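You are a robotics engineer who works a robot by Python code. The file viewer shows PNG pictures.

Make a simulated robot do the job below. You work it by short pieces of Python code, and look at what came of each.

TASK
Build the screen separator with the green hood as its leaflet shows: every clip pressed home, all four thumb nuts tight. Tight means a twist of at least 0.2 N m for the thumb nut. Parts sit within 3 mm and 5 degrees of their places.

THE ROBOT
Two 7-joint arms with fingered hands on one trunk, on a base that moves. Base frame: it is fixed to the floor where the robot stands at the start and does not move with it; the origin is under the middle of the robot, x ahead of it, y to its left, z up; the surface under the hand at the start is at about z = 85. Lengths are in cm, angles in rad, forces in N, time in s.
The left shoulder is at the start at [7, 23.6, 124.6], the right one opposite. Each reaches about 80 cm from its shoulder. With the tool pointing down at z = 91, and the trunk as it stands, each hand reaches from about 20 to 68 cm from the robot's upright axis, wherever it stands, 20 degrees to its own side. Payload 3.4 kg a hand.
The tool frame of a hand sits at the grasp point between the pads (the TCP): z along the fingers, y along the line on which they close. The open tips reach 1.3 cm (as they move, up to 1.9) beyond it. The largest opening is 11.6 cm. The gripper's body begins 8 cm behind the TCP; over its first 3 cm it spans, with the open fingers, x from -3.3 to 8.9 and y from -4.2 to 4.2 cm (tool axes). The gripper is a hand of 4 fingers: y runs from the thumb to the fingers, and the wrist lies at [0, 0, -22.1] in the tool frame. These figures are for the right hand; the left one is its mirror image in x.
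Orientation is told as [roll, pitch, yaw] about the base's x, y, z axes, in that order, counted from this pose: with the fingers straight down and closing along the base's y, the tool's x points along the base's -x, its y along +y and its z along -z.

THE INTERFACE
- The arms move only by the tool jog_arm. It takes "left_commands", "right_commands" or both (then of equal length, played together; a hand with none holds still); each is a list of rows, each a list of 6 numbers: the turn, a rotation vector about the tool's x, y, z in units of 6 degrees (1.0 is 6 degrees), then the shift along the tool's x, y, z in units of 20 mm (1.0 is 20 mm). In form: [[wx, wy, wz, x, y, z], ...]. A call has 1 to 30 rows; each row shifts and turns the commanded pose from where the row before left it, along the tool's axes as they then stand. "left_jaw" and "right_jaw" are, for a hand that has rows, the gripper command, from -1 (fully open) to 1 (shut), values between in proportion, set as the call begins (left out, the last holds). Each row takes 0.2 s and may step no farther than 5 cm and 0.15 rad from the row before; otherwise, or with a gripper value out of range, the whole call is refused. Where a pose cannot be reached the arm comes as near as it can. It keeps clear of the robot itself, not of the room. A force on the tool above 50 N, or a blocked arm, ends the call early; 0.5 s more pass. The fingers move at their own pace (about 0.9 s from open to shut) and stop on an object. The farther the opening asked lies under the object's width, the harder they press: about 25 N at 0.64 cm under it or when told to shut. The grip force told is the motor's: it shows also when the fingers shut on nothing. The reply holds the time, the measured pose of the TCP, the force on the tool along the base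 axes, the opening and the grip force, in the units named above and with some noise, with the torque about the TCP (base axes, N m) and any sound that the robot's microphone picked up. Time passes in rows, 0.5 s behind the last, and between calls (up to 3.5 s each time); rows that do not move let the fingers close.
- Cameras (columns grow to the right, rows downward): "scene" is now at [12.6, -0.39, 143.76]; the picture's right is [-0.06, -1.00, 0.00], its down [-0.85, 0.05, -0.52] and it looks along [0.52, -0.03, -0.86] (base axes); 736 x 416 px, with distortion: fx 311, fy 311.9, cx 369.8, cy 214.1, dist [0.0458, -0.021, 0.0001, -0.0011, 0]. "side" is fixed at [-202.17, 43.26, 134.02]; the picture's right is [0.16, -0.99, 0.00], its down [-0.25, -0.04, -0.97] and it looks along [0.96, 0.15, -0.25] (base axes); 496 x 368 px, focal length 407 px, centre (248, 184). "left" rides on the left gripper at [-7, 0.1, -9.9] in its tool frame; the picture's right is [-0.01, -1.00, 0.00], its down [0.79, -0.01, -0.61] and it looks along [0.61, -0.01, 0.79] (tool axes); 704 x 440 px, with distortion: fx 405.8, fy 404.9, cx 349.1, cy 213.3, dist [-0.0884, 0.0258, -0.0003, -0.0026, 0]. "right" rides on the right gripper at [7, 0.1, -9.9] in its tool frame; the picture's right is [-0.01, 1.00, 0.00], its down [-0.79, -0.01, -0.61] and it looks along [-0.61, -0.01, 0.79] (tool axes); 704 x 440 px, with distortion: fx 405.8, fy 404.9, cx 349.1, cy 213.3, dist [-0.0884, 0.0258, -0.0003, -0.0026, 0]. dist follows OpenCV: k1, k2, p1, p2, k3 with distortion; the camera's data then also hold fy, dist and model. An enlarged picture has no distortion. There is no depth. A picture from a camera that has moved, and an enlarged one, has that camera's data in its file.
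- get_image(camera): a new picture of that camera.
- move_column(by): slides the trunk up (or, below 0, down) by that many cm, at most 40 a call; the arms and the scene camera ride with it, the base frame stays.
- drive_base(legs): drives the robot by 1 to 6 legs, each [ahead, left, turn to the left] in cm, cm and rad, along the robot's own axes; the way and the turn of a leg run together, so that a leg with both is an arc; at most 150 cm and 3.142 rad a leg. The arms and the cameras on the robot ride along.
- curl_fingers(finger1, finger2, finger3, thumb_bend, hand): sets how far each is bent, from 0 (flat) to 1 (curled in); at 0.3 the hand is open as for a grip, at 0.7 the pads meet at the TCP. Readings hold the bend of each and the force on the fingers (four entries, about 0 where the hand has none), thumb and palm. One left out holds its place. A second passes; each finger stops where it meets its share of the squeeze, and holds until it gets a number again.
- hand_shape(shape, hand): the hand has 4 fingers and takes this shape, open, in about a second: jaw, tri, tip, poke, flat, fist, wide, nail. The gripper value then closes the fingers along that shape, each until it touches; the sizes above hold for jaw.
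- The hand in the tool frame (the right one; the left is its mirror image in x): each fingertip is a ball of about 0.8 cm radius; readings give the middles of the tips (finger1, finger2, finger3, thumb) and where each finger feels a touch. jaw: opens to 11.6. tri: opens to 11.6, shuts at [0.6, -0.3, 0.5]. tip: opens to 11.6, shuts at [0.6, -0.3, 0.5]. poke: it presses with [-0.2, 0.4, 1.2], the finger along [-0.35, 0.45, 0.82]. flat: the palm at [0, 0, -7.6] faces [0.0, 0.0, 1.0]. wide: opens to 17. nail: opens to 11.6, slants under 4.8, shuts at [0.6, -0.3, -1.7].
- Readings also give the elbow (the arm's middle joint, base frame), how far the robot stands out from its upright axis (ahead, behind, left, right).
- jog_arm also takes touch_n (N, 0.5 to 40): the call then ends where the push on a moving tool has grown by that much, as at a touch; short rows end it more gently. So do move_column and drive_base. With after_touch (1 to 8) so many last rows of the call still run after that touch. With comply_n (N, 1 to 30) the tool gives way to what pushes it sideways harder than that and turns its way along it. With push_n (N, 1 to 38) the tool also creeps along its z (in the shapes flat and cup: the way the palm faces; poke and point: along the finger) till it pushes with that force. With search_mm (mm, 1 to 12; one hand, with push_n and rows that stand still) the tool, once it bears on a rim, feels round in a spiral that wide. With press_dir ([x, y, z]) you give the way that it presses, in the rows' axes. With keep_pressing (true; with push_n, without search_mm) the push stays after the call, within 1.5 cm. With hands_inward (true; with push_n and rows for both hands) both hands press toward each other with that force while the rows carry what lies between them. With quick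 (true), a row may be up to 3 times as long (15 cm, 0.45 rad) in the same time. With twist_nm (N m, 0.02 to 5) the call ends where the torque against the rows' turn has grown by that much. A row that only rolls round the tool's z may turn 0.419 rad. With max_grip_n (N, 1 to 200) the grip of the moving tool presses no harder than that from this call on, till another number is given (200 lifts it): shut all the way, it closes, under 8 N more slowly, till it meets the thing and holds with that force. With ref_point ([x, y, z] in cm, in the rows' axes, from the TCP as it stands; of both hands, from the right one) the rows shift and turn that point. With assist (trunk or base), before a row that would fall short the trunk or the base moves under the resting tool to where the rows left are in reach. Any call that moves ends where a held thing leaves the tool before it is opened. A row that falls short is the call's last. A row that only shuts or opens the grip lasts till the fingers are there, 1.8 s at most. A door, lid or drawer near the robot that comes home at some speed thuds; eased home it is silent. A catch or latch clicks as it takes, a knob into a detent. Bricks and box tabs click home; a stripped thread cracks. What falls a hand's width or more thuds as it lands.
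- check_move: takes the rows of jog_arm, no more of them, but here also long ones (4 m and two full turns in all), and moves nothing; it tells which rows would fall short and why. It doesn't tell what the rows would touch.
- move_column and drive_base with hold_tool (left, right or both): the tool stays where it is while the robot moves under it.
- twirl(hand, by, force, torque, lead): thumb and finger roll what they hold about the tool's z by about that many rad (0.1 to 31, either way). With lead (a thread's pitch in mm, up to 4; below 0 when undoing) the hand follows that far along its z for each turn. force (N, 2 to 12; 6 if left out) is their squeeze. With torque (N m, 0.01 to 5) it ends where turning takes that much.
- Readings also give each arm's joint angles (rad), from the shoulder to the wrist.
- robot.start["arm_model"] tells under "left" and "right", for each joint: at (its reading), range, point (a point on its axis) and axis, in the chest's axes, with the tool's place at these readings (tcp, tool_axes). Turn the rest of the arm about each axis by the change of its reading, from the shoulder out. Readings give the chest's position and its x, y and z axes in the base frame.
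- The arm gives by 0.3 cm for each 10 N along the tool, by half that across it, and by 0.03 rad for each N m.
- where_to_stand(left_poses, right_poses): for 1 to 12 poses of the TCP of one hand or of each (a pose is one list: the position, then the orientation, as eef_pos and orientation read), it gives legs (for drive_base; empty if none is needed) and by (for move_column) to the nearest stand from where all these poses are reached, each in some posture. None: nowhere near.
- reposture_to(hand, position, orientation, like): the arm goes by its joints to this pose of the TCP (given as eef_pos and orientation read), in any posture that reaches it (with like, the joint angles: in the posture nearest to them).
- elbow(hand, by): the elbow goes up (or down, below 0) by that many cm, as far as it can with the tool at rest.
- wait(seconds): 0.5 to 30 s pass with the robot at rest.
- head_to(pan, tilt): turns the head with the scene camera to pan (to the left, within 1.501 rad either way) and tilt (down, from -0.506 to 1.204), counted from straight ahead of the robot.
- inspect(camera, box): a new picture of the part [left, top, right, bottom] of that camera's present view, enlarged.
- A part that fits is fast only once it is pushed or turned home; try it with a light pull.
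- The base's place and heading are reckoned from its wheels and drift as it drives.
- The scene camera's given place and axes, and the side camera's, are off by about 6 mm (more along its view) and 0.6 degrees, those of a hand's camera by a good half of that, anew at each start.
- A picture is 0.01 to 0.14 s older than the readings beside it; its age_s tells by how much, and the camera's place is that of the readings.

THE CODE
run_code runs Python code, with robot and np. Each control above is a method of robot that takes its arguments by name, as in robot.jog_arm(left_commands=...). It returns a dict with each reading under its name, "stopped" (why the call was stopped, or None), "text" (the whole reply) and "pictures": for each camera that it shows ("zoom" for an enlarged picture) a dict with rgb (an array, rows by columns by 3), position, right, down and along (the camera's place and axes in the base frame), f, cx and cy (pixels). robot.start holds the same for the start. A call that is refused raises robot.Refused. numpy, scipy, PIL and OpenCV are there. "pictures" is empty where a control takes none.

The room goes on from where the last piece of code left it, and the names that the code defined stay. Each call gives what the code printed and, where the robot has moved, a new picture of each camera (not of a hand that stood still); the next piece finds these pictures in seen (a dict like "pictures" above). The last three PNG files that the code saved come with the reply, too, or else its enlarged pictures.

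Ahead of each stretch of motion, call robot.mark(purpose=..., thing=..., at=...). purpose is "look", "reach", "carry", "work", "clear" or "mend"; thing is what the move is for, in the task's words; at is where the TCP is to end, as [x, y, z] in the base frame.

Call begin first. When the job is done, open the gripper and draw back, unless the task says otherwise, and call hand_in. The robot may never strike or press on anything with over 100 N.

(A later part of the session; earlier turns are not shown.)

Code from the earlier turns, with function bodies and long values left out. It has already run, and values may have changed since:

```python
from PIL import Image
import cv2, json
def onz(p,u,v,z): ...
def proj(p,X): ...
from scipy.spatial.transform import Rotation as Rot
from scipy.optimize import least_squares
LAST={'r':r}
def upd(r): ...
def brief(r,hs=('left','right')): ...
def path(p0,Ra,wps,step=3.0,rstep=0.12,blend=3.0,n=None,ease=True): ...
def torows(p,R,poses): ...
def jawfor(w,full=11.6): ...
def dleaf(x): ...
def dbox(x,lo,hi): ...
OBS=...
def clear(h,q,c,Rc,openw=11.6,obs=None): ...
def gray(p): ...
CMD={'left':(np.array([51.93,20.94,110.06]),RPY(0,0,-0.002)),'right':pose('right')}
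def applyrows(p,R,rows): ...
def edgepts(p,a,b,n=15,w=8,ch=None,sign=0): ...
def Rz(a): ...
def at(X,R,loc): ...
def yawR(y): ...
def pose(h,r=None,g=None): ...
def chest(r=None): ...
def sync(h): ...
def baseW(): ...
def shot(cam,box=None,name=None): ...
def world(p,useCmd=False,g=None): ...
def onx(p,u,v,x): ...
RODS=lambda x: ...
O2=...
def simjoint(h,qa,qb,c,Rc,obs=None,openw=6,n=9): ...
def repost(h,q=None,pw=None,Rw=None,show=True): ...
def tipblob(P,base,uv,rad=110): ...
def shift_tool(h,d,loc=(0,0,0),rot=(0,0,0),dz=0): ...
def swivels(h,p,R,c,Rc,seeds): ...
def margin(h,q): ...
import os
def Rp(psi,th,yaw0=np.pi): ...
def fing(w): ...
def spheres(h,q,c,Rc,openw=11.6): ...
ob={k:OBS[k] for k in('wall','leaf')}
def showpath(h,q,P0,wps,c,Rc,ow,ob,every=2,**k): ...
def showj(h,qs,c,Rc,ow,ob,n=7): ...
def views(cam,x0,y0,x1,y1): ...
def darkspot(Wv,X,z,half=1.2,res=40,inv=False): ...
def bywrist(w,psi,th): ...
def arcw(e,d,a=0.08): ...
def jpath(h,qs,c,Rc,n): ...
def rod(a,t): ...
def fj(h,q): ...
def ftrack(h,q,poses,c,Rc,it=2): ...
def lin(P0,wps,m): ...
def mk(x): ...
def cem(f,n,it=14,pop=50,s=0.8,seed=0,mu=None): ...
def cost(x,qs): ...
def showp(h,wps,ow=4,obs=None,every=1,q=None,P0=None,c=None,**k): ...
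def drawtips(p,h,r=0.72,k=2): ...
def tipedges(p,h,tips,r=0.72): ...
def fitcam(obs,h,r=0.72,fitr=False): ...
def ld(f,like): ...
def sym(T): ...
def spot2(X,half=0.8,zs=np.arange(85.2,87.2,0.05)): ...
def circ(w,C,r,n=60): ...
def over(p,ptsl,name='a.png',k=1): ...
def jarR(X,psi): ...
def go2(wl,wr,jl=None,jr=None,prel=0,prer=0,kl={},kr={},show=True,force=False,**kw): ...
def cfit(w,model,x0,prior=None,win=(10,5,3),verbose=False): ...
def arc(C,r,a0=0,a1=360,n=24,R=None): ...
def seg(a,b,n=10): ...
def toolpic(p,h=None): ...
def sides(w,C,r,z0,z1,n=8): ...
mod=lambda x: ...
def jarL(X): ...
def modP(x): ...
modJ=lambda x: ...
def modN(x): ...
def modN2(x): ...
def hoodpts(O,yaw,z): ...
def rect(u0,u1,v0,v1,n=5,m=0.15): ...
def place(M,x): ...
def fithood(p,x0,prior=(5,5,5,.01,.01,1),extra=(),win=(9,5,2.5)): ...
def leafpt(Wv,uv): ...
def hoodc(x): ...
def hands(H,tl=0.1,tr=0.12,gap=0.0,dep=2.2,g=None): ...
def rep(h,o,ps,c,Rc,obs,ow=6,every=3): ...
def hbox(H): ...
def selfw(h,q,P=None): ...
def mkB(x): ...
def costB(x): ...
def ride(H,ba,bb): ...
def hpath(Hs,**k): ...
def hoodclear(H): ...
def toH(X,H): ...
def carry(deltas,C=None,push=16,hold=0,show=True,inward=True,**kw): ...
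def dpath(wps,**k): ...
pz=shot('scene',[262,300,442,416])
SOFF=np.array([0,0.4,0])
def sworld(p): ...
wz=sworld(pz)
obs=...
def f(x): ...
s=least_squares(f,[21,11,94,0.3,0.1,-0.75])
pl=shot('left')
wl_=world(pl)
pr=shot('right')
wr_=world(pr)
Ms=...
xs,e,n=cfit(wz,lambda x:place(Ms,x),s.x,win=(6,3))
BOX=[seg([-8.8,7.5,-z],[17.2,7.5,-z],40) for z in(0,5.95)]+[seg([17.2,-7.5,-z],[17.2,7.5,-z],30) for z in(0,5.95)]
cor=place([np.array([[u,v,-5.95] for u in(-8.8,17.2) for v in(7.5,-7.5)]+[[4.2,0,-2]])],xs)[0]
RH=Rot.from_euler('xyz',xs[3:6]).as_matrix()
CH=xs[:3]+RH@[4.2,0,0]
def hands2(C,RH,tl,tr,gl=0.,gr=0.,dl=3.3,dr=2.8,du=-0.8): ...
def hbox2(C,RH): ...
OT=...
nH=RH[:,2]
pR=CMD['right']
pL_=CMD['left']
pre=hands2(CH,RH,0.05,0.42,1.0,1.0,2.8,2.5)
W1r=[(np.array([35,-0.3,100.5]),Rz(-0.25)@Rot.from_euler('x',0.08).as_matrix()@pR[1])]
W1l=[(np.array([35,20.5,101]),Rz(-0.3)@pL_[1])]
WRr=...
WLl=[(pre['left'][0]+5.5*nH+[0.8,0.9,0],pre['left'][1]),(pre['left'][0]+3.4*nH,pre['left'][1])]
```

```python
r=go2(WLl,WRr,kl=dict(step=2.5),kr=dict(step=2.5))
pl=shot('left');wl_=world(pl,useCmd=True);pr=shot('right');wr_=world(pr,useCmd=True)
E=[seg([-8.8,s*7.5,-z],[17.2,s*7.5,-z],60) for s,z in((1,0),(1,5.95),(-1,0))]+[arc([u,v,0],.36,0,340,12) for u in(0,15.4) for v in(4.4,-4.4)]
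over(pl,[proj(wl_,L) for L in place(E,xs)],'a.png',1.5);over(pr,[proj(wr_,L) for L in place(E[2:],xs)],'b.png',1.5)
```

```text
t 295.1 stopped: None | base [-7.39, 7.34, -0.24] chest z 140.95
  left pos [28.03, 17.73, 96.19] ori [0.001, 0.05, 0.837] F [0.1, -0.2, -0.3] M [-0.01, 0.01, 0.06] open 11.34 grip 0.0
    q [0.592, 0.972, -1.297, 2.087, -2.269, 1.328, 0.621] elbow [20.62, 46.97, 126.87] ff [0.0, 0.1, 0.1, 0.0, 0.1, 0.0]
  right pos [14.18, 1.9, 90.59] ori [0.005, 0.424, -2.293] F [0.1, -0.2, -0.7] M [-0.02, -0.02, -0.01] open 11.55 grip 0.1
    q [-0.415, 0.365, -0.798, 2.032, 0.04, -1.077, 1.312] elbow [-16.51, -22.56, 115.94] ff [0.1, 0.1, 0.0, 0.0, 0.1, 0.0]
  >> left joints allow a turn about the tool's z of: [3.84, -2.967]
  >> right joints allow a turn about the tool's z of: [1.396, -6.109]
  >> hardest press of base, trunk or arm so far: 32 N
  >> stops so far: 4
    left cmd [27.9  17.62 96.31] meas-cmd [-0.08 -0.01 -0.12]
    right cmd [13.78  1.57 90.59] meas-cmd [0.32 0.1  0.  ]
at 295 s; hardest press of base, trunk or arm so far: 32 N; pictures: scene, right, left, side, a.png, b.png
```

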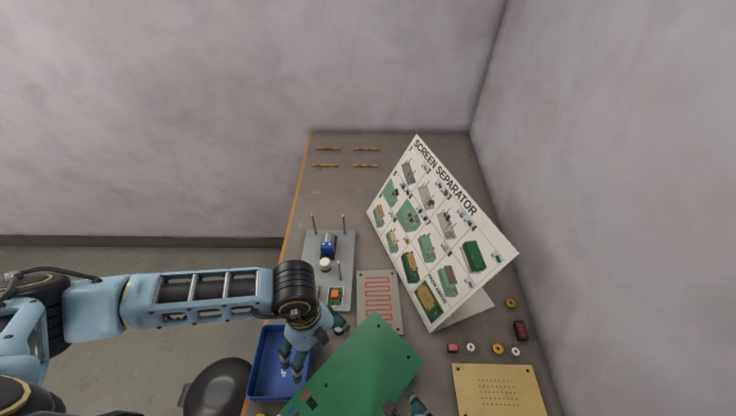

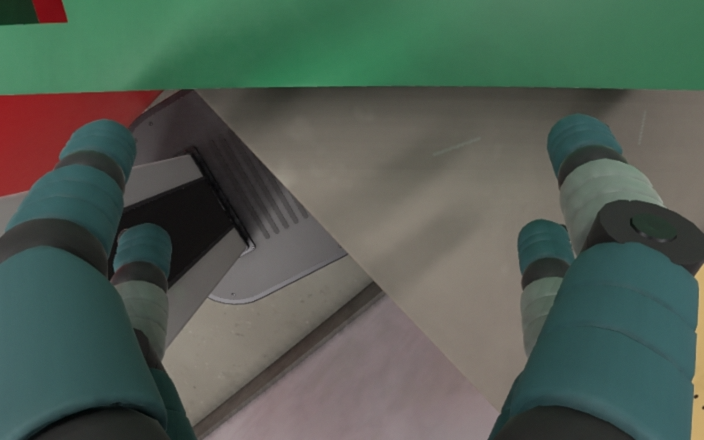

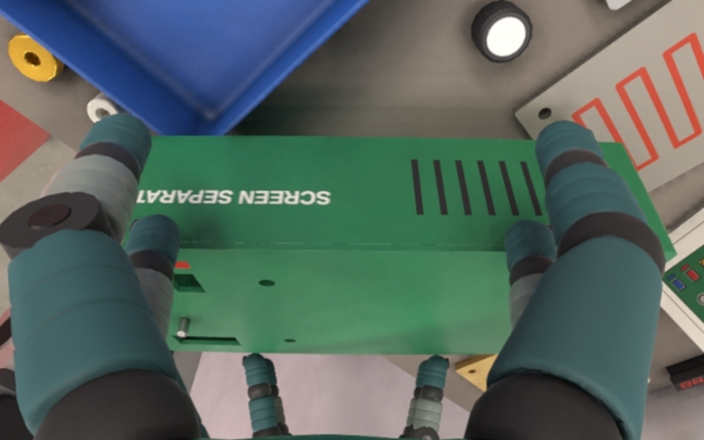

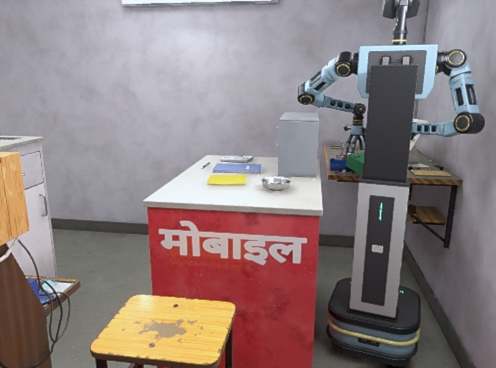

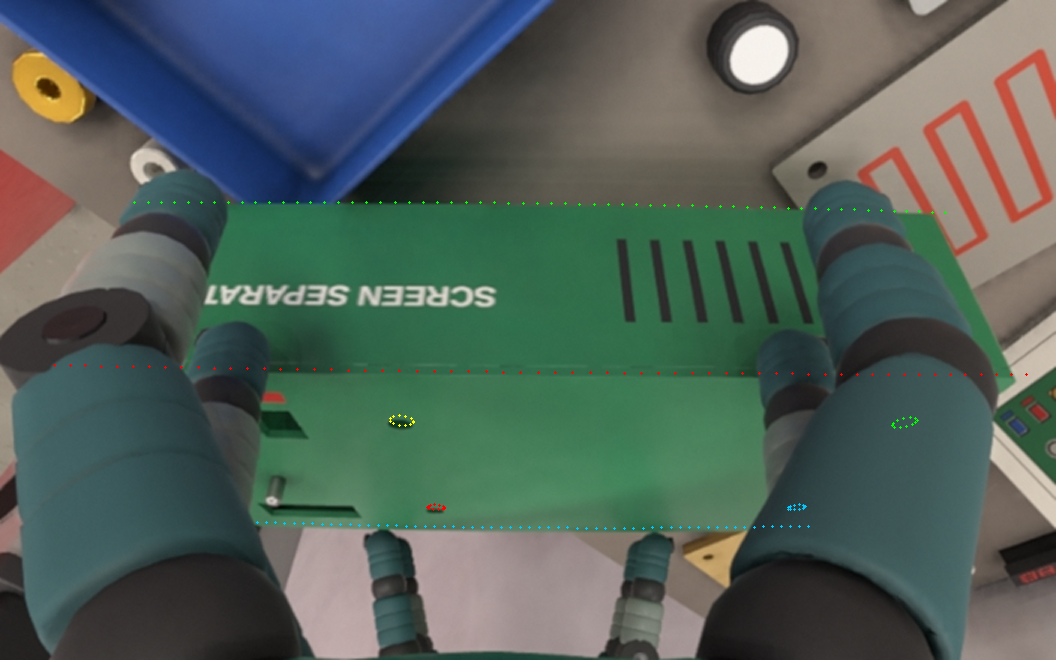

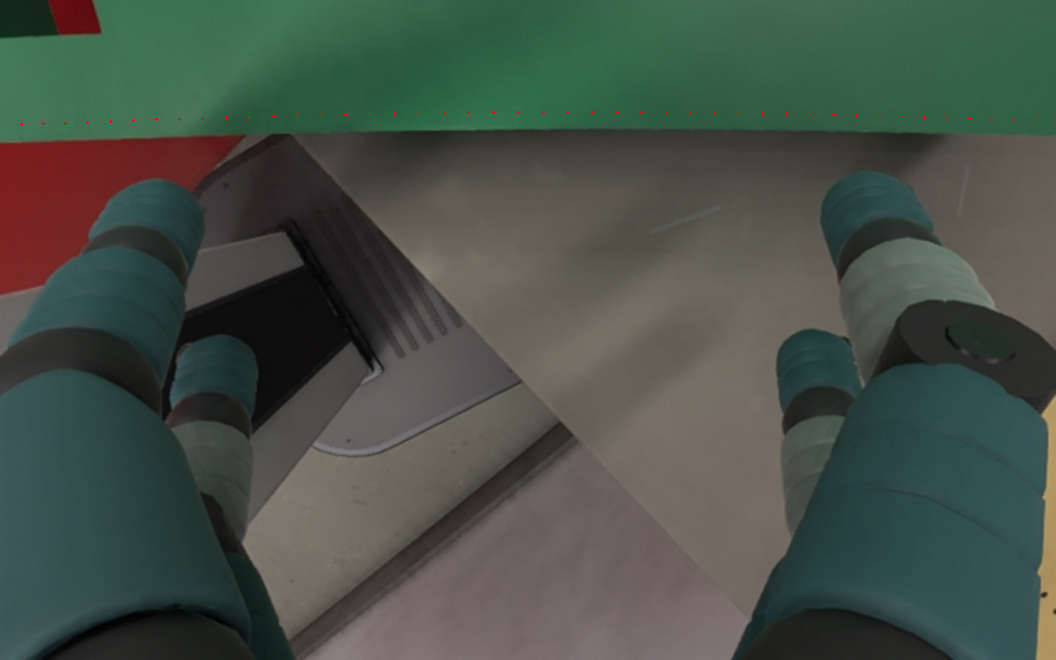

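```python
def h2(g,up=0): 
    d=hands2(CH,RH,0.05,0.42,g,g,2.8-up,2.5-up);return d
A,B,C_=h2(0.8,0.8),h2(0.45),h2(-0.4)
r=go2([A['left'],B['left']],[A['right'],B['right']],kl=dict(step=1.0,blend=0.5,n=5),kr=dict(step=1.0,blend=0.5,n=5),show=False)
print(r['stopped'],r['left_force'],r['right_force'])
assert not r['stopped'] and np.linalg.norm(r['left_force'])<4 and np.linalg.norm(r['right_force'])<4
def both(pl,pr,hold=0,show=True,**kw):
    rows={'left':torows(*CMD['left'],pl)+[[0.]*6]*hold,'right':torows(*CMD['right'],pr)+[[0.]*6]*hold}
    t=robot.check_move(left_commands=rows['left'],right_commands=rows['right'])['text']
    if 'every row' not in t or 'short' in t: print(t);raise RuntimeError('reach')
    r=upd(robot.jog_arm(left_commands=rows['left'],right_commands=rows['right'],**kw))
    for h in CMD:
        if r['stopped']: sync(h)
        else: CMD[h]=applyrows(*CMD[h],rows[h])
    if show: brief(r);print({h:(CMD[h][0],pose(h)[0]-CMD[h][0]) for h in CMD})
    return r
r=both(path(*CMD['left'],[C_['left']],n=4,ease=False),path(*CMD['right'],[C_['right']],n=4,ease=False),hold=3)
print(r['left_fingertips'],r['right_fingertips'])
```

```text
None [0.2, 0.2, 0.4] [0.2, -0.2, -0.3]
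t 298.3 stopped: None | base [-7.39, 7.35, -0.24] chest z 140.95
  left pos [27.95, 17.84, 92.89] ori [-0.005, 0.047, 0.844] F [6.1, 8.0, 5.9] M [-0.09, 0.0, 0.13] open 11.43 grip 0.1
    q [0.55, 0.929, -1.323, 1.99, -2.328, 1.257, 0.607] elbow [20.3, 45.87, 125.48] ff [0.0, 4.7, 6.9, 0.0, 0.0, 0.1]
  right pos [15.21, 3.16, 87.85] ori [0.002, 0.419, -2.3] F [-5.9, -7.3, -2.6] M [0.04, 0.02, -0.07] open 11.58 grip 0.0
    q [-0.365, 0.288, -0.81, 1.885, 0.03, -1.021, 1.304] elbow [-15.02, -20.7, 115.04] ff [5.8, 0.1, 0.1, 0.0, 4.4, 0.1]
  >> left_mean force: [5.42, 7.64, 4.09]
  >> left_touch: [-, [2.41, 6.83, 0.81], [2.4, -6.83, 0.96], -]
  >> right_mean force: [-6.23, -6.83, -2.2]
  >> right_touch: [[2.43, 6.53, 0.48], -, -, [2.4, -6.54, 0.62]]
  >> left joints allow a turn about the tool's z of: [3.84, -2.967]
  >> right joints allow a turn about the tool's z of: [1.222, -6.109]
  >> hardest press of base, trunk or arm so far: 32 N
  >> stops so far: 4
{'left': (array([27.64, 17.33, 92.66]), array([0.11, 0.39, 0.23])), 'right': (array([15.25,  3.25, 87.91]), array([-0.14, -0.32, -0.06]))}
[[-1.94, 6.5, 0.48], [1.92, 6.56, 0.47], [1.93, -6.54, 0.5], [-1.81, -6.5, 0.52]] [[1.89, 6.55, 0.54], [-1.92, 6.57, 0.45], [-1.91, -6.56, 0.56], [1.82, -6.53, 0.63]]
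at 298 s; hardest press of base, trunk or arm so far: 32 N; pictures: scene, right, left, side
```

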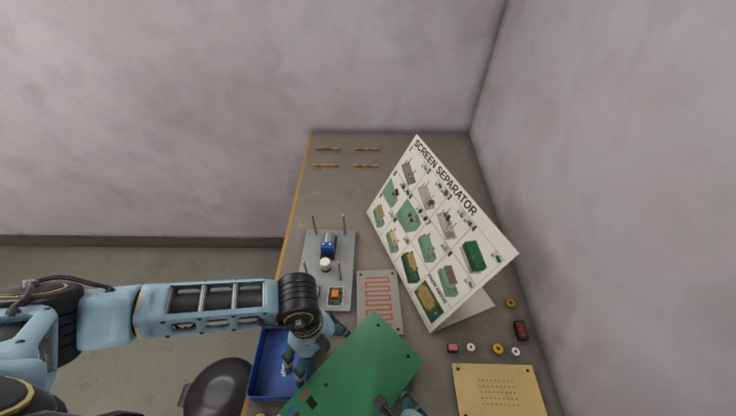

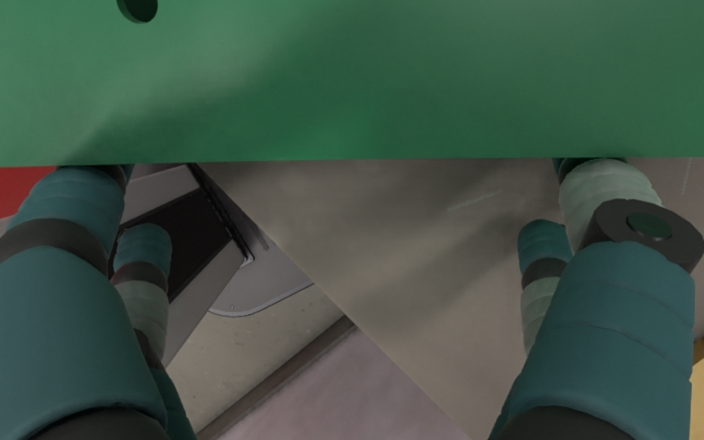

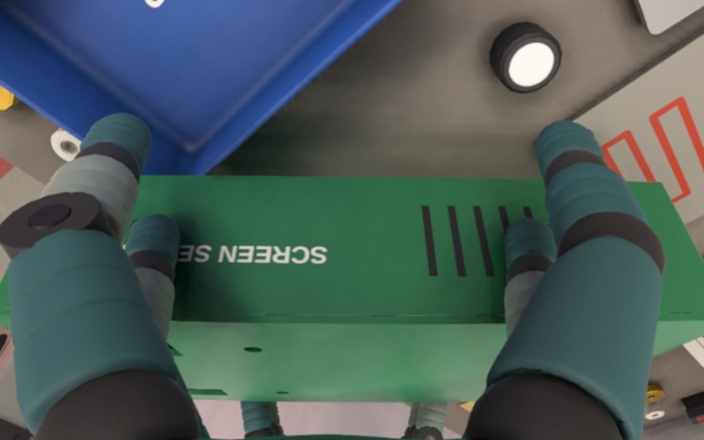

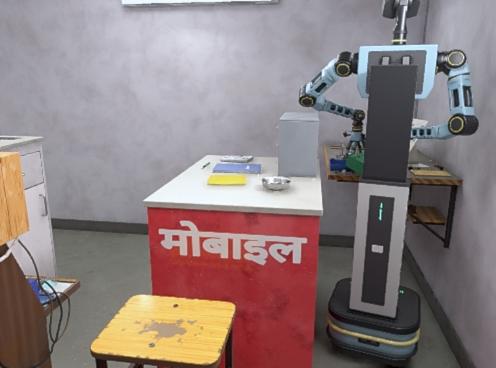

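```python
GAP=-0.65
D=h2(GAP);r=both(path(*CMD['left'],[D['left']],n=2,ease=False),path(*CMD['right'],[D['right']],n=2,ease=False),show=False)
print(r['left_force'],r['right_force'])
robot.mark(purpose='carry',thing='green hood',at=[52.6,29.4,89.0])
def st2(s):
    C=s[:3];R=Rot.from_euler('xyz',s[3:6]).as_matrix();return hands2(C,R,s[6],s[7],s[8],s[8],2.8,s[9])
def spath(ss,n,ease=True):
    ss=np.array(ss,float);L=np.r_[0,np.cumsum([np.linalg.norm((b-a)[:3])+12*np.linalg.norm((b-a)[3:6])+1e-6 for a,b in zip(ss[:-1],ss[1:])])]
    w=np.ones(n)
    if ease and n>=6: w[0]=.3;w[1]=.7;w[-1]=.3;w[-2]=.7
    t=np.cumsum(w)/w.sum()*L[-1];f=lambda t:np.array([np.interp(t,L,ss[:,k]) for k in range(ss.shape[1])])
    return [np.mean([f(x+k*min(2,x,L[-1]-x)) for k in np.linspace(-1,1,5)],0) for x in t]
def run2(ss,n,hold=3,dry=False,**kw):
    P=spath(ss,n);d=[st2(s) for s in P];c,Rc=chest()
    for h in CMD:
        o=ftrack(h,LAST['r'][h+'_joint angles'],[x[h] for x in d],c,Rc,it=3)
        print(h,'el y',round(min(x[1][1] for x in o),1),'j2',round(min(x[0][1] for x in o),2),'self',np.round(np.min([selfw(h,x[0]) for x in o],0),1),o[-1][0],'leaf',min(clear(h,x[0],c,Rc,11.6,{'l':dleaf})['l'] for x in o[::2]+o[-1:]))
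    if not dry: return both([x['left'] for x in d],[x['right'] for x in d],hold=hold,**kw)
s0=np.r_[CH,xs[3:6],0.05,0.42,GAP,2.5]
s1=np.r_[CH[0]+1.2,CH[1]-0.6,96.3,0,0,-0.68,0.30,0.33,GAP,2.61]
r=run2([s0,s0+np.r_[0,0,0.7,np.zeros(7)],s1],11)
```

```text
[10.2, 13.5, 4.4] [-11.7, -13.2, -1.1]
left el y 45.4 j2 0.91 self [14.  13.2 33.9] [ 0.54  0.96 -1.24  1.88 -1.99  1.11  0.38] leaf (19.2, 'tip')
right el y -21.1 j2 0.27 self [ 5.4  4.5 12.7] [-0.3   0.27 -0.8   2.05  0.06 -1.34  1.27] leaf (14.8, 'tip')
t 302.9 stopped: None | base [-7.39, 7.34, -0.24] chest z 140.95
  left pos [28.54, 17.14, 93.37] ori [0.005, 0.288, 0.881] F [11.1, 13.6, -2.1] M [0.03, -0.11, 0.05] open 11.29 grip 0.0
    q [0.539, 0.981, -1.237, 1.894, -1.997, 1.117, 0.384] elbow [20.24, 46.84, 126.58] ff [0.0, 8.5, 9.0, 0.1, 0.0, 0.0]
  right pos [16.07, 1.62, 93.26] ori [0.001, 0.325, -2.258] F [-11.6, -13.6, -2.3] M [0.0, 0.11, 0.02] open 11.53 grip 0.1
    q [-0.311, 0.297, -0.813, 2.07, 0.056, -1.33, 1.286] elbow [-13.88, -21.45, 114.97] ff [8.8, 0.0, 0.1, 0.1, 8.8, 0.0]
  >> left_mean force: [11.53, 13.71, -1.56]
  >> left_touch: [-, [2.34, 6.82, 0.77], [2.41, -6.89, 0.77], -]
  >> right_mean force: [-11.56, -13.76, -2.27]
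  >> right_touch: [[2.4, 7.01, 0.79], -, -, [2.4, -6.99, 0.78]]
  >> left joints allow a turn about the tool's z of: [3.491, -3.316]
  >> right joints allow a turn about the tool's z of: [1.222, -6.109]
  >> hardest press of base, trunk or arm so far: 32 N
  >> stops so far: 4
{'left': (array([28.06, 16.43, 93.37]), array([0.28, 0.59, 0.  ])), 'right': (array([16.22,  1.78, 93.5 ]), array([-0.23, -0.38, -0.24]))}
at 303 s; hardest press of base, trunk or arm so far: 32 N; pictures: scene, right, left, side
```

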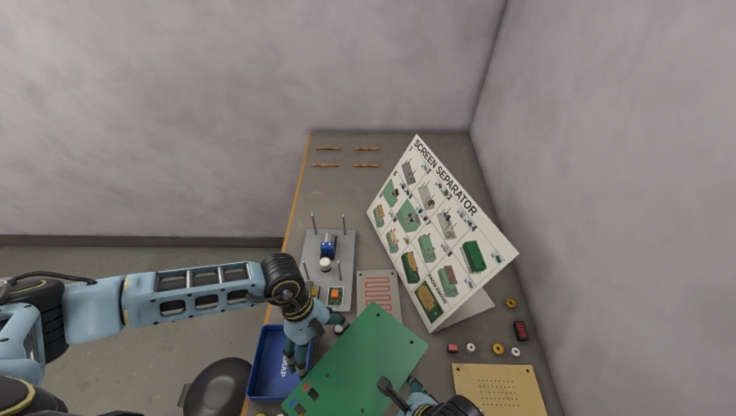

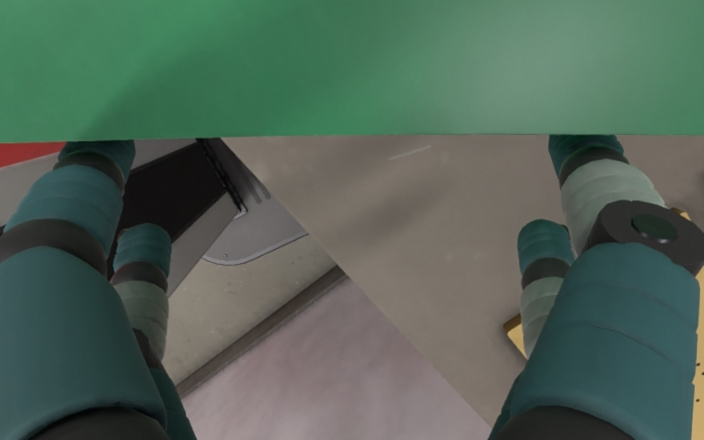

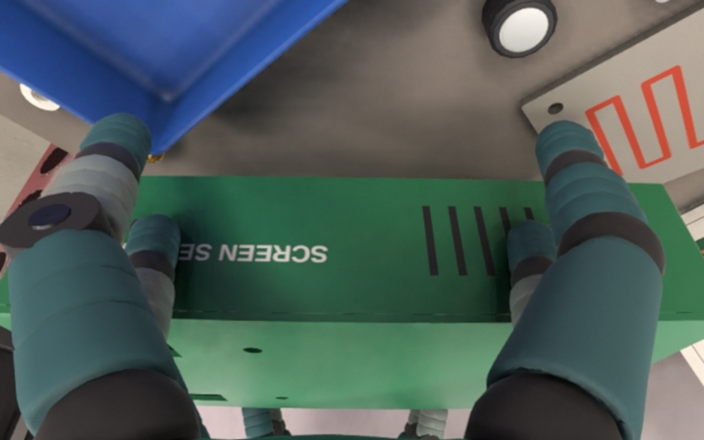

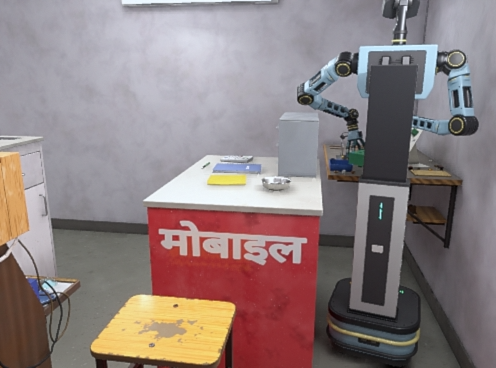

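```python
pl0=shot('left');pr0=shot('right')
s2=np.r_[28.6,7.7,97.0,0,0,-0.293,0.30,0.33,GAP,2.61]
r=run2([s1,s2],16)
pl1=shot('left');pr1=shot('right')
def slip(a,b,box):
    x0,y0,x1,y1=box;A=gray(a)[y0:y1,x0:x1].astype(np.float32);B=gray(b)[y0:y1,x0:x1].astype(np.float32);return np.round(cv2.phaseCorrelate(A,B)[0],2)
print(slip(pl0,pl1,(200,225,350,290)),slip(pl0,pl1,(410,190,500,290)),edgepts(pr0,(150,138),(520,135),n=2)[:,1],edgepts(pr1,(150,138),(520,135),n=2)[:,1])
```

```text
left el y 46.7 j2 0.96 self [16.8 13.8 34.4] [ 0.49  1.01 -1.17  1.91 -2.04  1.03  0.75] leaf (19.2, 'tip')
right el y -23.1 j2 0.26 self [ 5.4  4.4 13.5] [ 0.08  0.26 -0.75  1.81  0.47 -1.44  0.84] leaf (7.1, 'tip')
t 306.9 stopped: None | base [-7.39, 7.34, -0.24] chest z 140.94
  left pos [31.15, 17.54, 93.84] ori [0.001, 0.285, 1.268] F [5.1, 18.0, -0.9] M [0.06, -0.06, 0.03] open 11.41 grip 0.1
    q [0.482, 1.033, -1.166, 1.922, -2.044, 1.03, 0.744] elbow [19.02, 48.37, 127.0] ff [0.0, 8.8, 9.4, 0.0, 0.0, 0.0]
  right pos [25.24, -1.49, 94.11] ori [0.002, 0.323, -1.873] F [-6.1, -17.0, -2.4] M [-0.05, 0.07, -0.02] open 11.51 grip 0.0
    q [0.061, 0.267, -0.744, 1.833, 0.45, -1.447, 0.838] elbow [-3.86, -22.98, 113.97] ff [9.2, 0.0, 0.0, 0.0, 9.1, 0.0]
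  >> left_mean force: [6.01, 17.56, -2.38]
  >> left_touch: [-, [2.41, 6.91, 0.81], [2.38, -6.9, 0.77], -]
  >> right_mean force: [-5.64, -17.84, -2.15]
  >> right_touch: [[2.37, 7.03, 0.89], -, -, [2.41, -7.09, 0.75]]
  >> left joints allow a turn about the tool's z of: [3.84, -2.967]
  >> right joints allow a turn about the tool's z of: [1.571, -5.236]
  >> hardest press of base, trunk or arm so far: 32 N
  >> stops so far: 4
{'left': (array([30.55, 16.95, 94.07]), array([ 0.39,  0.49, -0.23])), 'right': (array([25.12, -1.08, 94.2 ]), array([ 0.07, -0.55, -0.09]))}
[-0.4  -0.91] [-0.51 -0.46] [138.37 132.91] [137.32 131.23]
at 307 s; hardest press of base, trunk or arm so far: 32 N; pictures: scene, right, left, side
```

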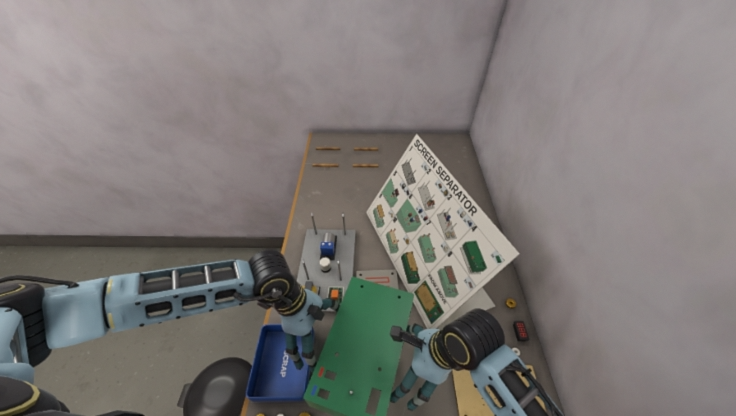

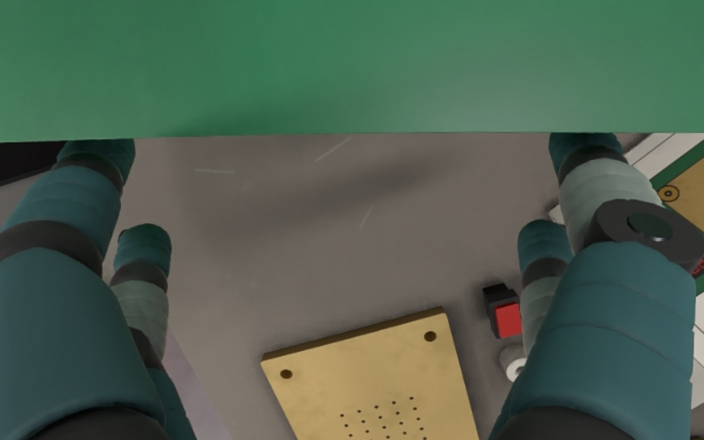

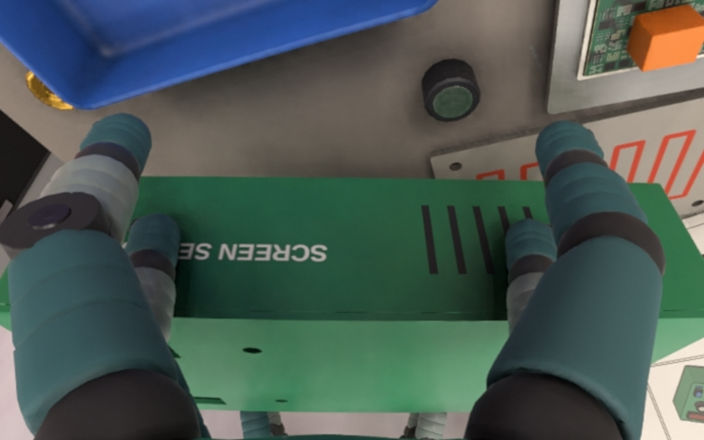

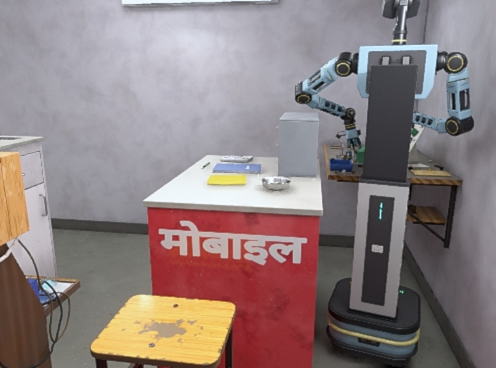

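```python
s3=np.r_[32.5,6.8,103.8,0,0,-0.293,0.30,0.33,GAP,2.61]
r=run2([s2,s3],10,hold=2)
assert r['left_finger forces'][1]>5 and r['right_finger forces'][0]>5
bA=baseW()
r=upd(robot.drive_base(legs=[[14.3,2.4,0.265]]));brief(r)
old={h:CMD[h] for h in CMD};sync('left');sync('right');bB=baseW();print(bA,bB)
pl2=shot('left');pr2=shot('right')
print(slip(pl0,pl2,(200,225,350,290)),slip(pl0,pl2,(410,190,500,290)),edgepts(pr2,(150,138),(520,135),n=2)[:,1])
```

```text
left el y 47.6 j2 1.02 self [17.3 14.4 34.6] [ 0.62  1.02 -1.09  1.95 -1.9   1.2   0.74] leaf (20.0, 'tip')
right el y -23.1 j2 0.2 self [ 7.4  3.6 18.3] [ 0.22  0.2  -0.68  1.86  0.54 -1.65  0.86] leaf (7.2, 'tip')
t 310.0 stopped: None | base [-7.39, 7.34, -0.24] chest z 140.87
  left pos [34.95, 16.64, 100.84] ori [0.0, 0.288, 1.27] F [6.0, 16.2, -2.4] M [0.06, -0.09, 0.14] open 11.35 grip 0.1
    q [0.611, 1.042, -1.08, 1.965, -1.911, 1.201, 0.742] elbow [20.65, 48.0, 128.81] ff [0.0, 7.8, 9.2, 0.0, 0.0, 0.0]
  right pos [29.03, -2.32, 100.74] ori [0.001, 0.323, -1.871] F [-6.1, -15.9, -2.4] M [-0.01, 0.1, 0.1] open 11.54 grip 0.1
    q [0.202, 0.218, -0.679, 1.883, 0.531, -1.649, 0.853] elbow [0.31, -22.69, 114.76] ff [8.0, 0.1, 0.1, 0.1, 8.9, 0.0]
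  >> left_mean force: [6.29, 16.3, -2.15]
  >> left_touch: [-, [2.42, 6.81, 0.75], [2.33, -6.94, 0.76], -]
  >> right_mean force: [-6.25, -16.37, -1.78]
  >> right_touch: [[2.35, 7.05, 0.84], -, -, [2.4, -7.07, 0.88]]
  >> left joints allow a turn about the tool's z of: [3.665, -2.269]
  >> right joints allow a turn about the tool's z of: [1.571, -4.363]
  >> hardest press of base, trunk or arm so far: 32 N
  >> stops so far: 4
{'left': (array([ 34.45,  16.05, 100.87]), array([ 0.3 ,  0.52, -0.03])), 'right': (array([ 29.02,  -1.98, 101.  ]), array([-0.03, -0.46, -0.26]))}
t 315.6 stopped: None | base [6.97, 8.39, 0.036] chest z 141.01
  left pos [44.89, 28.77, 100.87] ori [0.003, 0.286, 1.55] F [2.1, 17.0, -2.2] M [0.07, 0.03, 0.16] open 11.43 grip 0.1
    q [0.613, 1.042, -1.08, 1.965, -1.909, 1.204, 0.742] elbow [22.69, 54.89, 128.69] ff [0.0, 8.0, 9.7, 0.0, 0.1, 0.0]
  right pos [44.55, 8.75, 100.74] ori [0.0, 0.323, -1.593] F [-1.3, -17.4, -1.6] M [-0.06, 0.01, 0.12] open 11.6 grip 0.1
    q [0.204, 0.216, -0.679, 1.881, 0.532, -1.651, 0.853] elbow [22.38, -18.6, 114.71] ff [8.2, 0.1, 0.0, 0.1, 9.3, 0.0]
  >> left_touch: [-, [2.45, 6.92, 0.76], [2.4, -6.9, 0.99], -]
  >> right_touch: [[2.34, 7.06, 0.79], -, -, [2.4, -6.99, 0.93]]
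  >> hardest press of base, trunk or arm so far: 32 N
  >> stops so far: 4
[-7.51  6.94 -0.23] [6.84 8.1  0.04]
[-1.08 -1.29] [-0.95 -0.48] [136.75 131.59]
at 316 s; hardest press of base, trunk or arm so far: 32 N; pictures: scene, right, left, side
```

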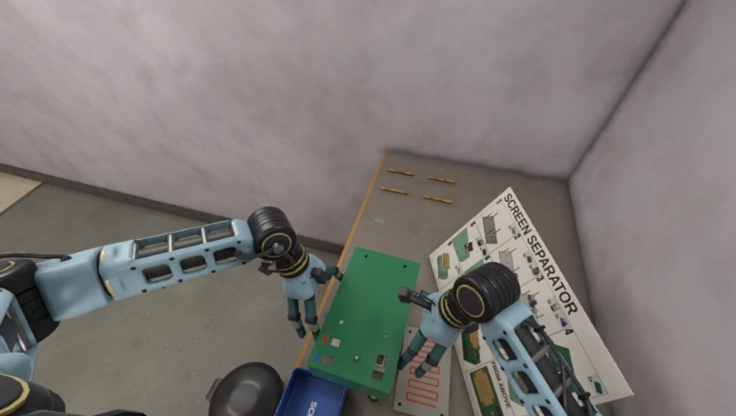

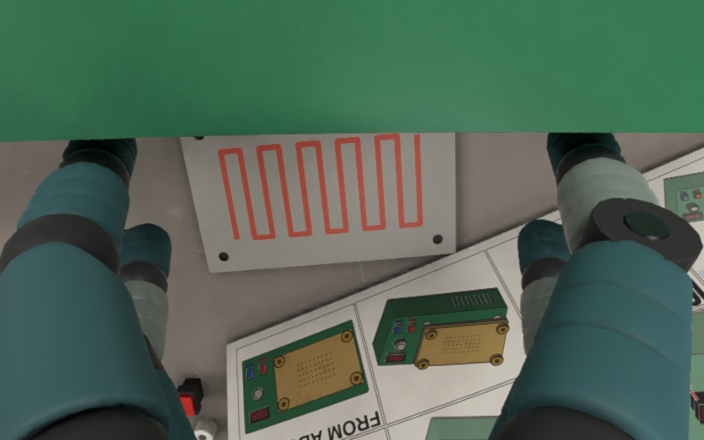

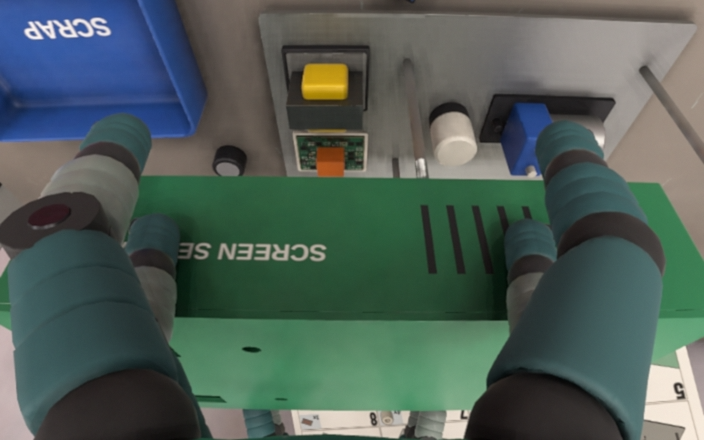

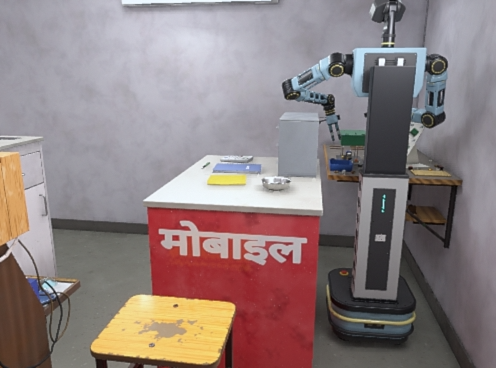

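```python
def visible(w,L,mask=None,m=3):
    uv=proj(w,L);H_,W_=w['rgb'].shape[:2];return (uv[:,0]>m)&(uv[:,0]<W_-m)&(uv[:,1]>m)&(uv[:,1]<H_-m)
def rodsides(w,x,u,v,z0,z1,r=0.29,n=10):
    C=place([np.array([[u,v,0.]])],x)[0][0];return sides(w,C,r,C[2]+z0,C[2]+z1,n)
def fitmulti(pics,parts,x0,prior,win=(14,6,3),name=None,wf=None):
    """parts(x,w)-> list of polylines per picture index"""
    ws=[(wf or (lambda p:world(p,useCmd=True)))(p) for p in pics]
    mod=lambda x:[parts(x,i,w) for i,w in enumerate(ws)]
    x,e,n=cfit(ws,mod,x0,prior=np.array(prior,float),win=win)
    if name:
        ims=[]
        for p,w,Ls in zip(pics,ws,mod(x)):
            over(p,[proj(w,L) for L in Ls],'t.png');ims.append(cv2.resize(np.array(Image.open('t.png')),(528,330),interpolation=cv2.INTER_AREA))
        os.remove('t.png')
        while len(ims)%3 and len(ims)>3: ims.append(np.zeros_like(ims[0]))
        Image.fromarray(np.vstack([np.hstack(ims[i:i+3]) for i in range(0,len(ims),3)])).save(name)
    return x,e,n
pl=shot('left');wl_=world(pl,useCmd=True)
A=onz(wl_,407,62,85.82);B=onz(wl_,644,70,85.82);print(A,B,np.linalg.norm(A-B))
yw=np.arctan2(*(B-A)[1::-1]);xb0=np.r_[A[0]+4.4*np.sin(yw),A[1]-4.4*np.cos(yw),85.82,0,0,yw]
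PB=[pl,shot('left',[350,30,480,185]),shot('left',[590,10,704,150])]
def partsB(x,i,w):
    if i==0: return place([seg([-8,7.5,0],[16.5,7.5,0],24),seg([-8.8,6.8,0],[-8.8,-4,0],12)],x)
    if i==1: return rodsides(w,x,0,4.4,0.4,8.2)+place([arc([0,4.4,0],.29,30,150,8)],x)
    if i==2: return rodsides(w,x,15.4,4.4,0.4,4.0)+place([arc([15.4,4.4,0],.29,80,190,8)],x)
xb,e,n=fitmulti(PB,partsB,xb0,[5,5,5,.004,.004,1],name='a.png');print(np.round(xb,3).tolist(),e,n)
Hc=ride(np.r_[s3[:3],s3[5]],bA,bB);xh0=np.r_[Hc[0]-4.2*np.cos(Hc[3]),Hc[1]-4.2*np.sin(Hc[3]),Hc[2]-0.25,0,0,Hc[3]];print(xh0)
over(pl,[proj(wl_,L) for L in place(E,xh0)],'b.png',1.5)
```

```text
[48.26 23.   85.82] [64.01 22.67 85.82] 15.749730926387953
[48.153, 18.776, 86.228, -0.03, -0.006, -0.012] 0.51 91
[ 41.17  18.94 103.55   0.     0.    -0.02]
at 316 s; hardest press of base, trunk or arm so far: 32 N; pictures: a.png, b.png
```

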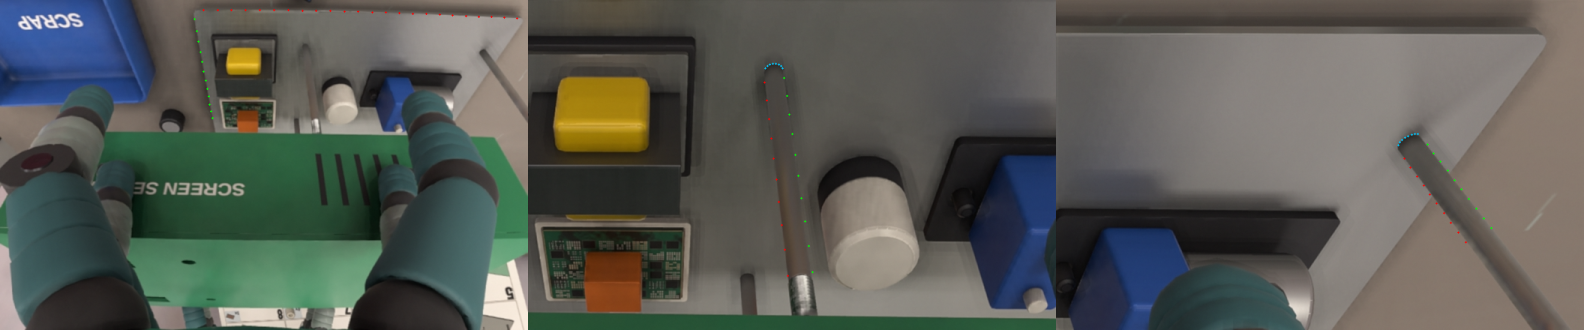

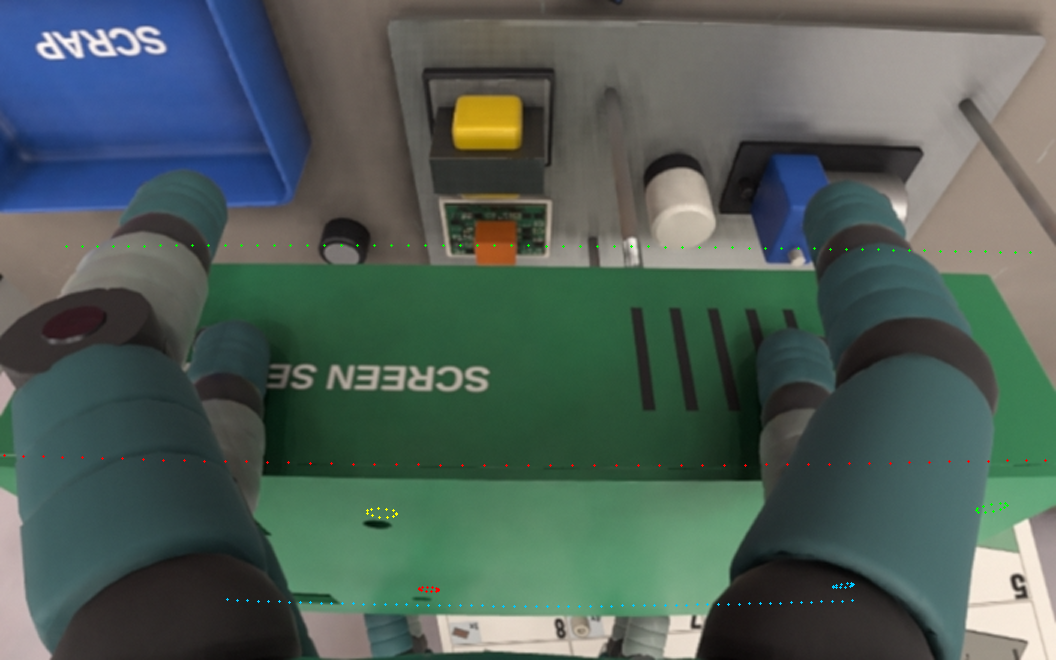

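```python
def partsB(x,i,w):
    if i==0: return place([seg([-8.8,6.8,0],[-8.8,-4,0],12)],x)
    if i==1: return rodsides(w,x,0,4.4,0.4,8.2)+place([arc([0,4.4,0],.29,30,150,8)],x)
    if i==2: return rodsides(w,x,15.4,4.4,0.4,4.0)+place([arc([15.4,4.4,0],.29,80,190,8)],x)
xb,e,n=fitmulti(PB,partsB,[48.2,19.15,85.9,0,0,-0.02],[5,5,5,.001,.002,1],name='a.png',wf=world);print(np.round(xb,3).tolist(),e,n)
PHd=[pl,shot('left',[215,320,325,415])]
def partsH(x,i,w):
    if i==0: return place([seg([-2.5,7.5,-5.95],[9,7.5,-5.95],16),seg([13.5,7.5,-5.95],[16.3,7.5,-5.95],5),seg([-1.5,7.5,0],[8,7.5,0],14),seg([-1.5,-7.5,0],[12,-7.5,0],14)],x)
    if i==1: return place([arc([0,4.4,0],.36,0,340,14),arc([0,-4.4,0],.36,0,340,14)],x)
xh,e,n=fitmulti(PHd,partsH,xh0+[-0.15,0,0,0,0,0],[5,5,5,.05,.05,1],name='b.png',wf=world,win=(20,8,3));print(np.round(xh,3).tolist(),e,n)
ps=shot('scene',[295,240,435,405]);ws=sworld(ps)
Ms=[arc([u,v,0],.36,0,340,12) for u in(0,15.4) for v in(4.4,-4.4)]+[seg([17.2,-6.8,0],[17.2,6.8,0],14),seg([-8,7.5,0],[16,7.5,0],20)]+rect(-7.42,-3.37,-5.71,-3.86)+rect(-7.67,-6.32,3.19,5.24)+rect(-4.47,-3.12,3.19,5.24)
xs2,e,n=cfit(ws,lambda x:place(Ms,x),xh,win=(8,4,2.5));print(np.round(xs2,3).tolist(),e,n);over(ps,[proj(ws,L) for L in place(Ms,xs2)],'c.png',1.5)
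```

```text
[48.084, 19.388, 85.699, 0.0, 0.0, -0.039] 0.43 54
[41.053, 18.927, 103.67, -0.002, 0.007, -0.019] 0.22 76
[41.224, 18.898, 103.41, -0.001, -0.003, -0.012] 0.38 142
at 316 s; hardest press of base, trunk or arm so far: 32 N; pictures: a.png, b.png, c.png
```

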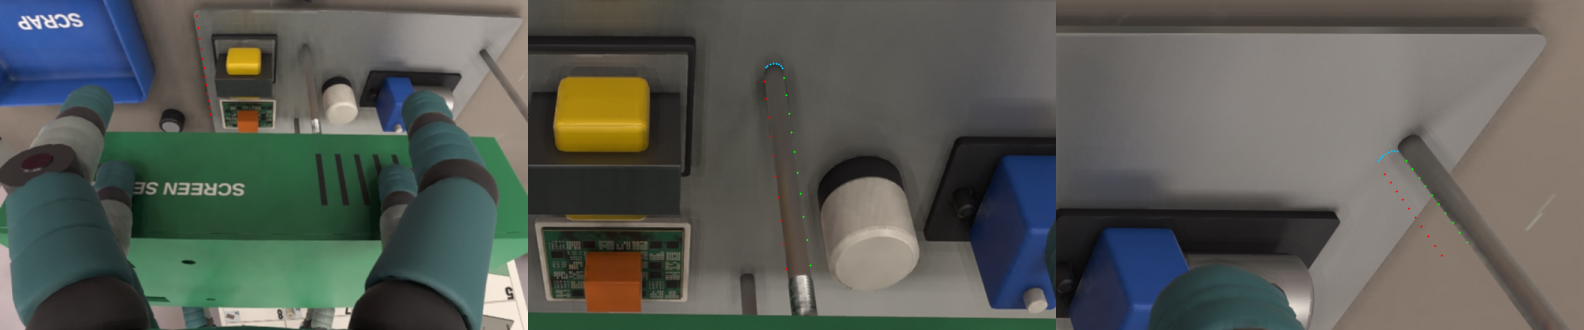

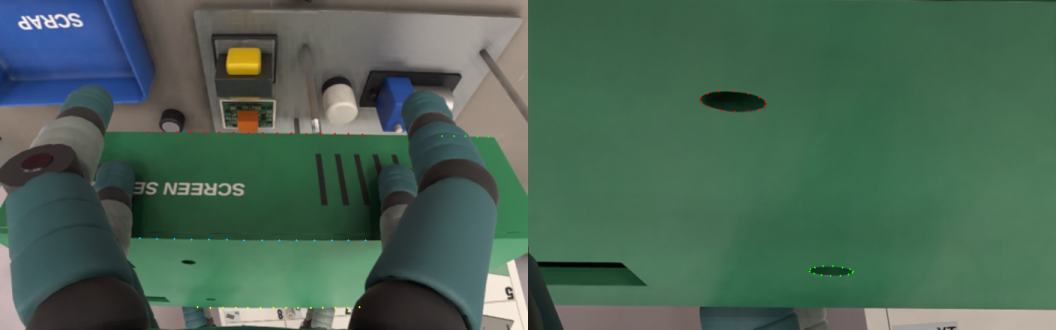

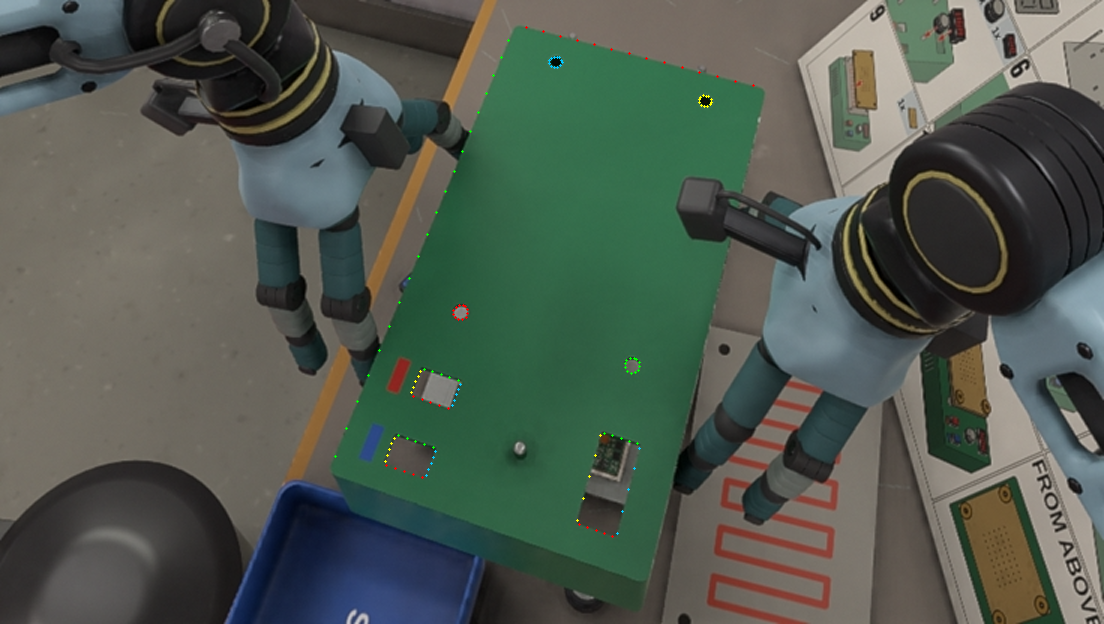

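```python
def rigid(ds,C,n,hold=2,ease=True,dry=False,**kw):
    """ds: way points (dx,dy,dz,rx,ry,rz) of a rigid motion about C, position control"""
    P=spath([np.zeros(6)]+[np.array(d,float) for d in ds],n,ease);C=np.array(C,float);c,Rc=chest();out={}
    for h in CMD:
        p,R=CMD[h];out[h]=[(C+d[:3]+Rot.from_rotvec(d[3:]).as_matrix()@(p-C),Rot.from_rotvec(d[3:]).as_matrix()@R) for d in P]
        o=ftrack(h,LAST['r'][h+'_joint angles'],out[h],c,Rc,it=3)
        print(h,'el y',round(min(x[1][1] for x in o),1),'j2',round(min(x[0][1] for x in o),2),'self',np.round(np.min([selfw(h,x[0]) for x in o],0),1),o[-1][0],'leaf',min(clear(h,x[0],c,Rc,11.6,{'l':dleaf})['l'] for x in o[::2]+o[-1:]))
    if not dry: return both(out['left'],out['right'],hold=hold,**kw)
rigid([(7.1,0.3,0,0,0,0.004),(7.1,0.3,-6.4,0,0,0.004)],xh[:3],16,dry=True)
r=rigid([(7.1,0.3,0,0,0,0.004),(7.1,0.3,-6.4,0,0,0.004)],xh[:3],18)
```

```text
left el y 49.6 j2 0.76 self [18.9 11.7 34.1] [ 0.67  0.76 -1.11  1.48 -1.9   1.15  0.5 ] leaf (23.5, 'tip')
right el y -18.3 j2 0.1 self [ 7.5  2.1 20.3] [ 0.37  0.1  -0.66  1.39  0.57 -1.42  0.66] leaf (7.9, 'tip')
left el y 49.6 j2 0.76 self [18.8 11.7 34.1] [ 0.67  0.76 -1.11  1.48 -1.9   1.15  0.5 ] leaf (23.5, 'tip')
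right el y -18.4 j2 0.1 self [ 7.5  2.1 20.3] [ 0.37  0.1  -0.66  1.39  0.57 -1.42  0.66] leaf (7.9, 'tip')
t 320.3 stopped: None | base [6.96, 8.39, 0.036] chest z 140.89
  left pos [51.99, 29.14, 94.32] ori [0.0, 0.288, 1.554] F [1.0, 15.7, -2.4] M [0.06, -0.05, 0.07] open 11.42 grip 0.1
    q [0.667, 0.777, -1.108, 1.501, -1.911, 1.157, 0.515] elbow [26.83, 50.16, 124.96] ff [0.0, 7.1, 8.3, 0.0, 0.0, 0.1]
  right pos [51.64, 8.97, 94.18] ori [-0.002, 0.323, -1.591] F [0.0, -15.7, -1.6] M [-0.01, 0.05, 0.07] open 11.6 grip 0.0
    q [0.36, 0.119, -0.656, 1.415, 0.562, -1.433, 0.665] elbow [26.42, -15.99, 116.2] ff [7.2, 0.1, 0.0, 0.0, 8.2, 0.0]
  >> left_mean force: [1.08, 15.4, -2.53]
  >> left_touch: [-, [2.45, 6.72, 0.8], [2.39, -6.92, 0.94], -]
  >> right_mean force: [-1.05, -15.66, -1.78]
  >> right_touch: [[2.38, 7.03, 0.74], -, -, [2.45, -7.02, 0.92]]
  >> left joints allow a turn about the tool's z of: [3.491, -2.967]
  >> right joints allow a turn about the tool's z of: [1.571, -4.014]
  >> hardest press of base, trunk or arm so far: 32 N
  >> stops so far: 4
{'left': (array([51.62, 28.47, 94.43]), array([ 0.07,  0.74, -0.11])), 'right': (array([51.6 ,  9.65, 94.5 ]), array([-0.1 , -0.61, -0.32]))}
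at 320 s; hardest press of base, trunk or arm so far: 32 N; pictures: scene, right, left, side
```

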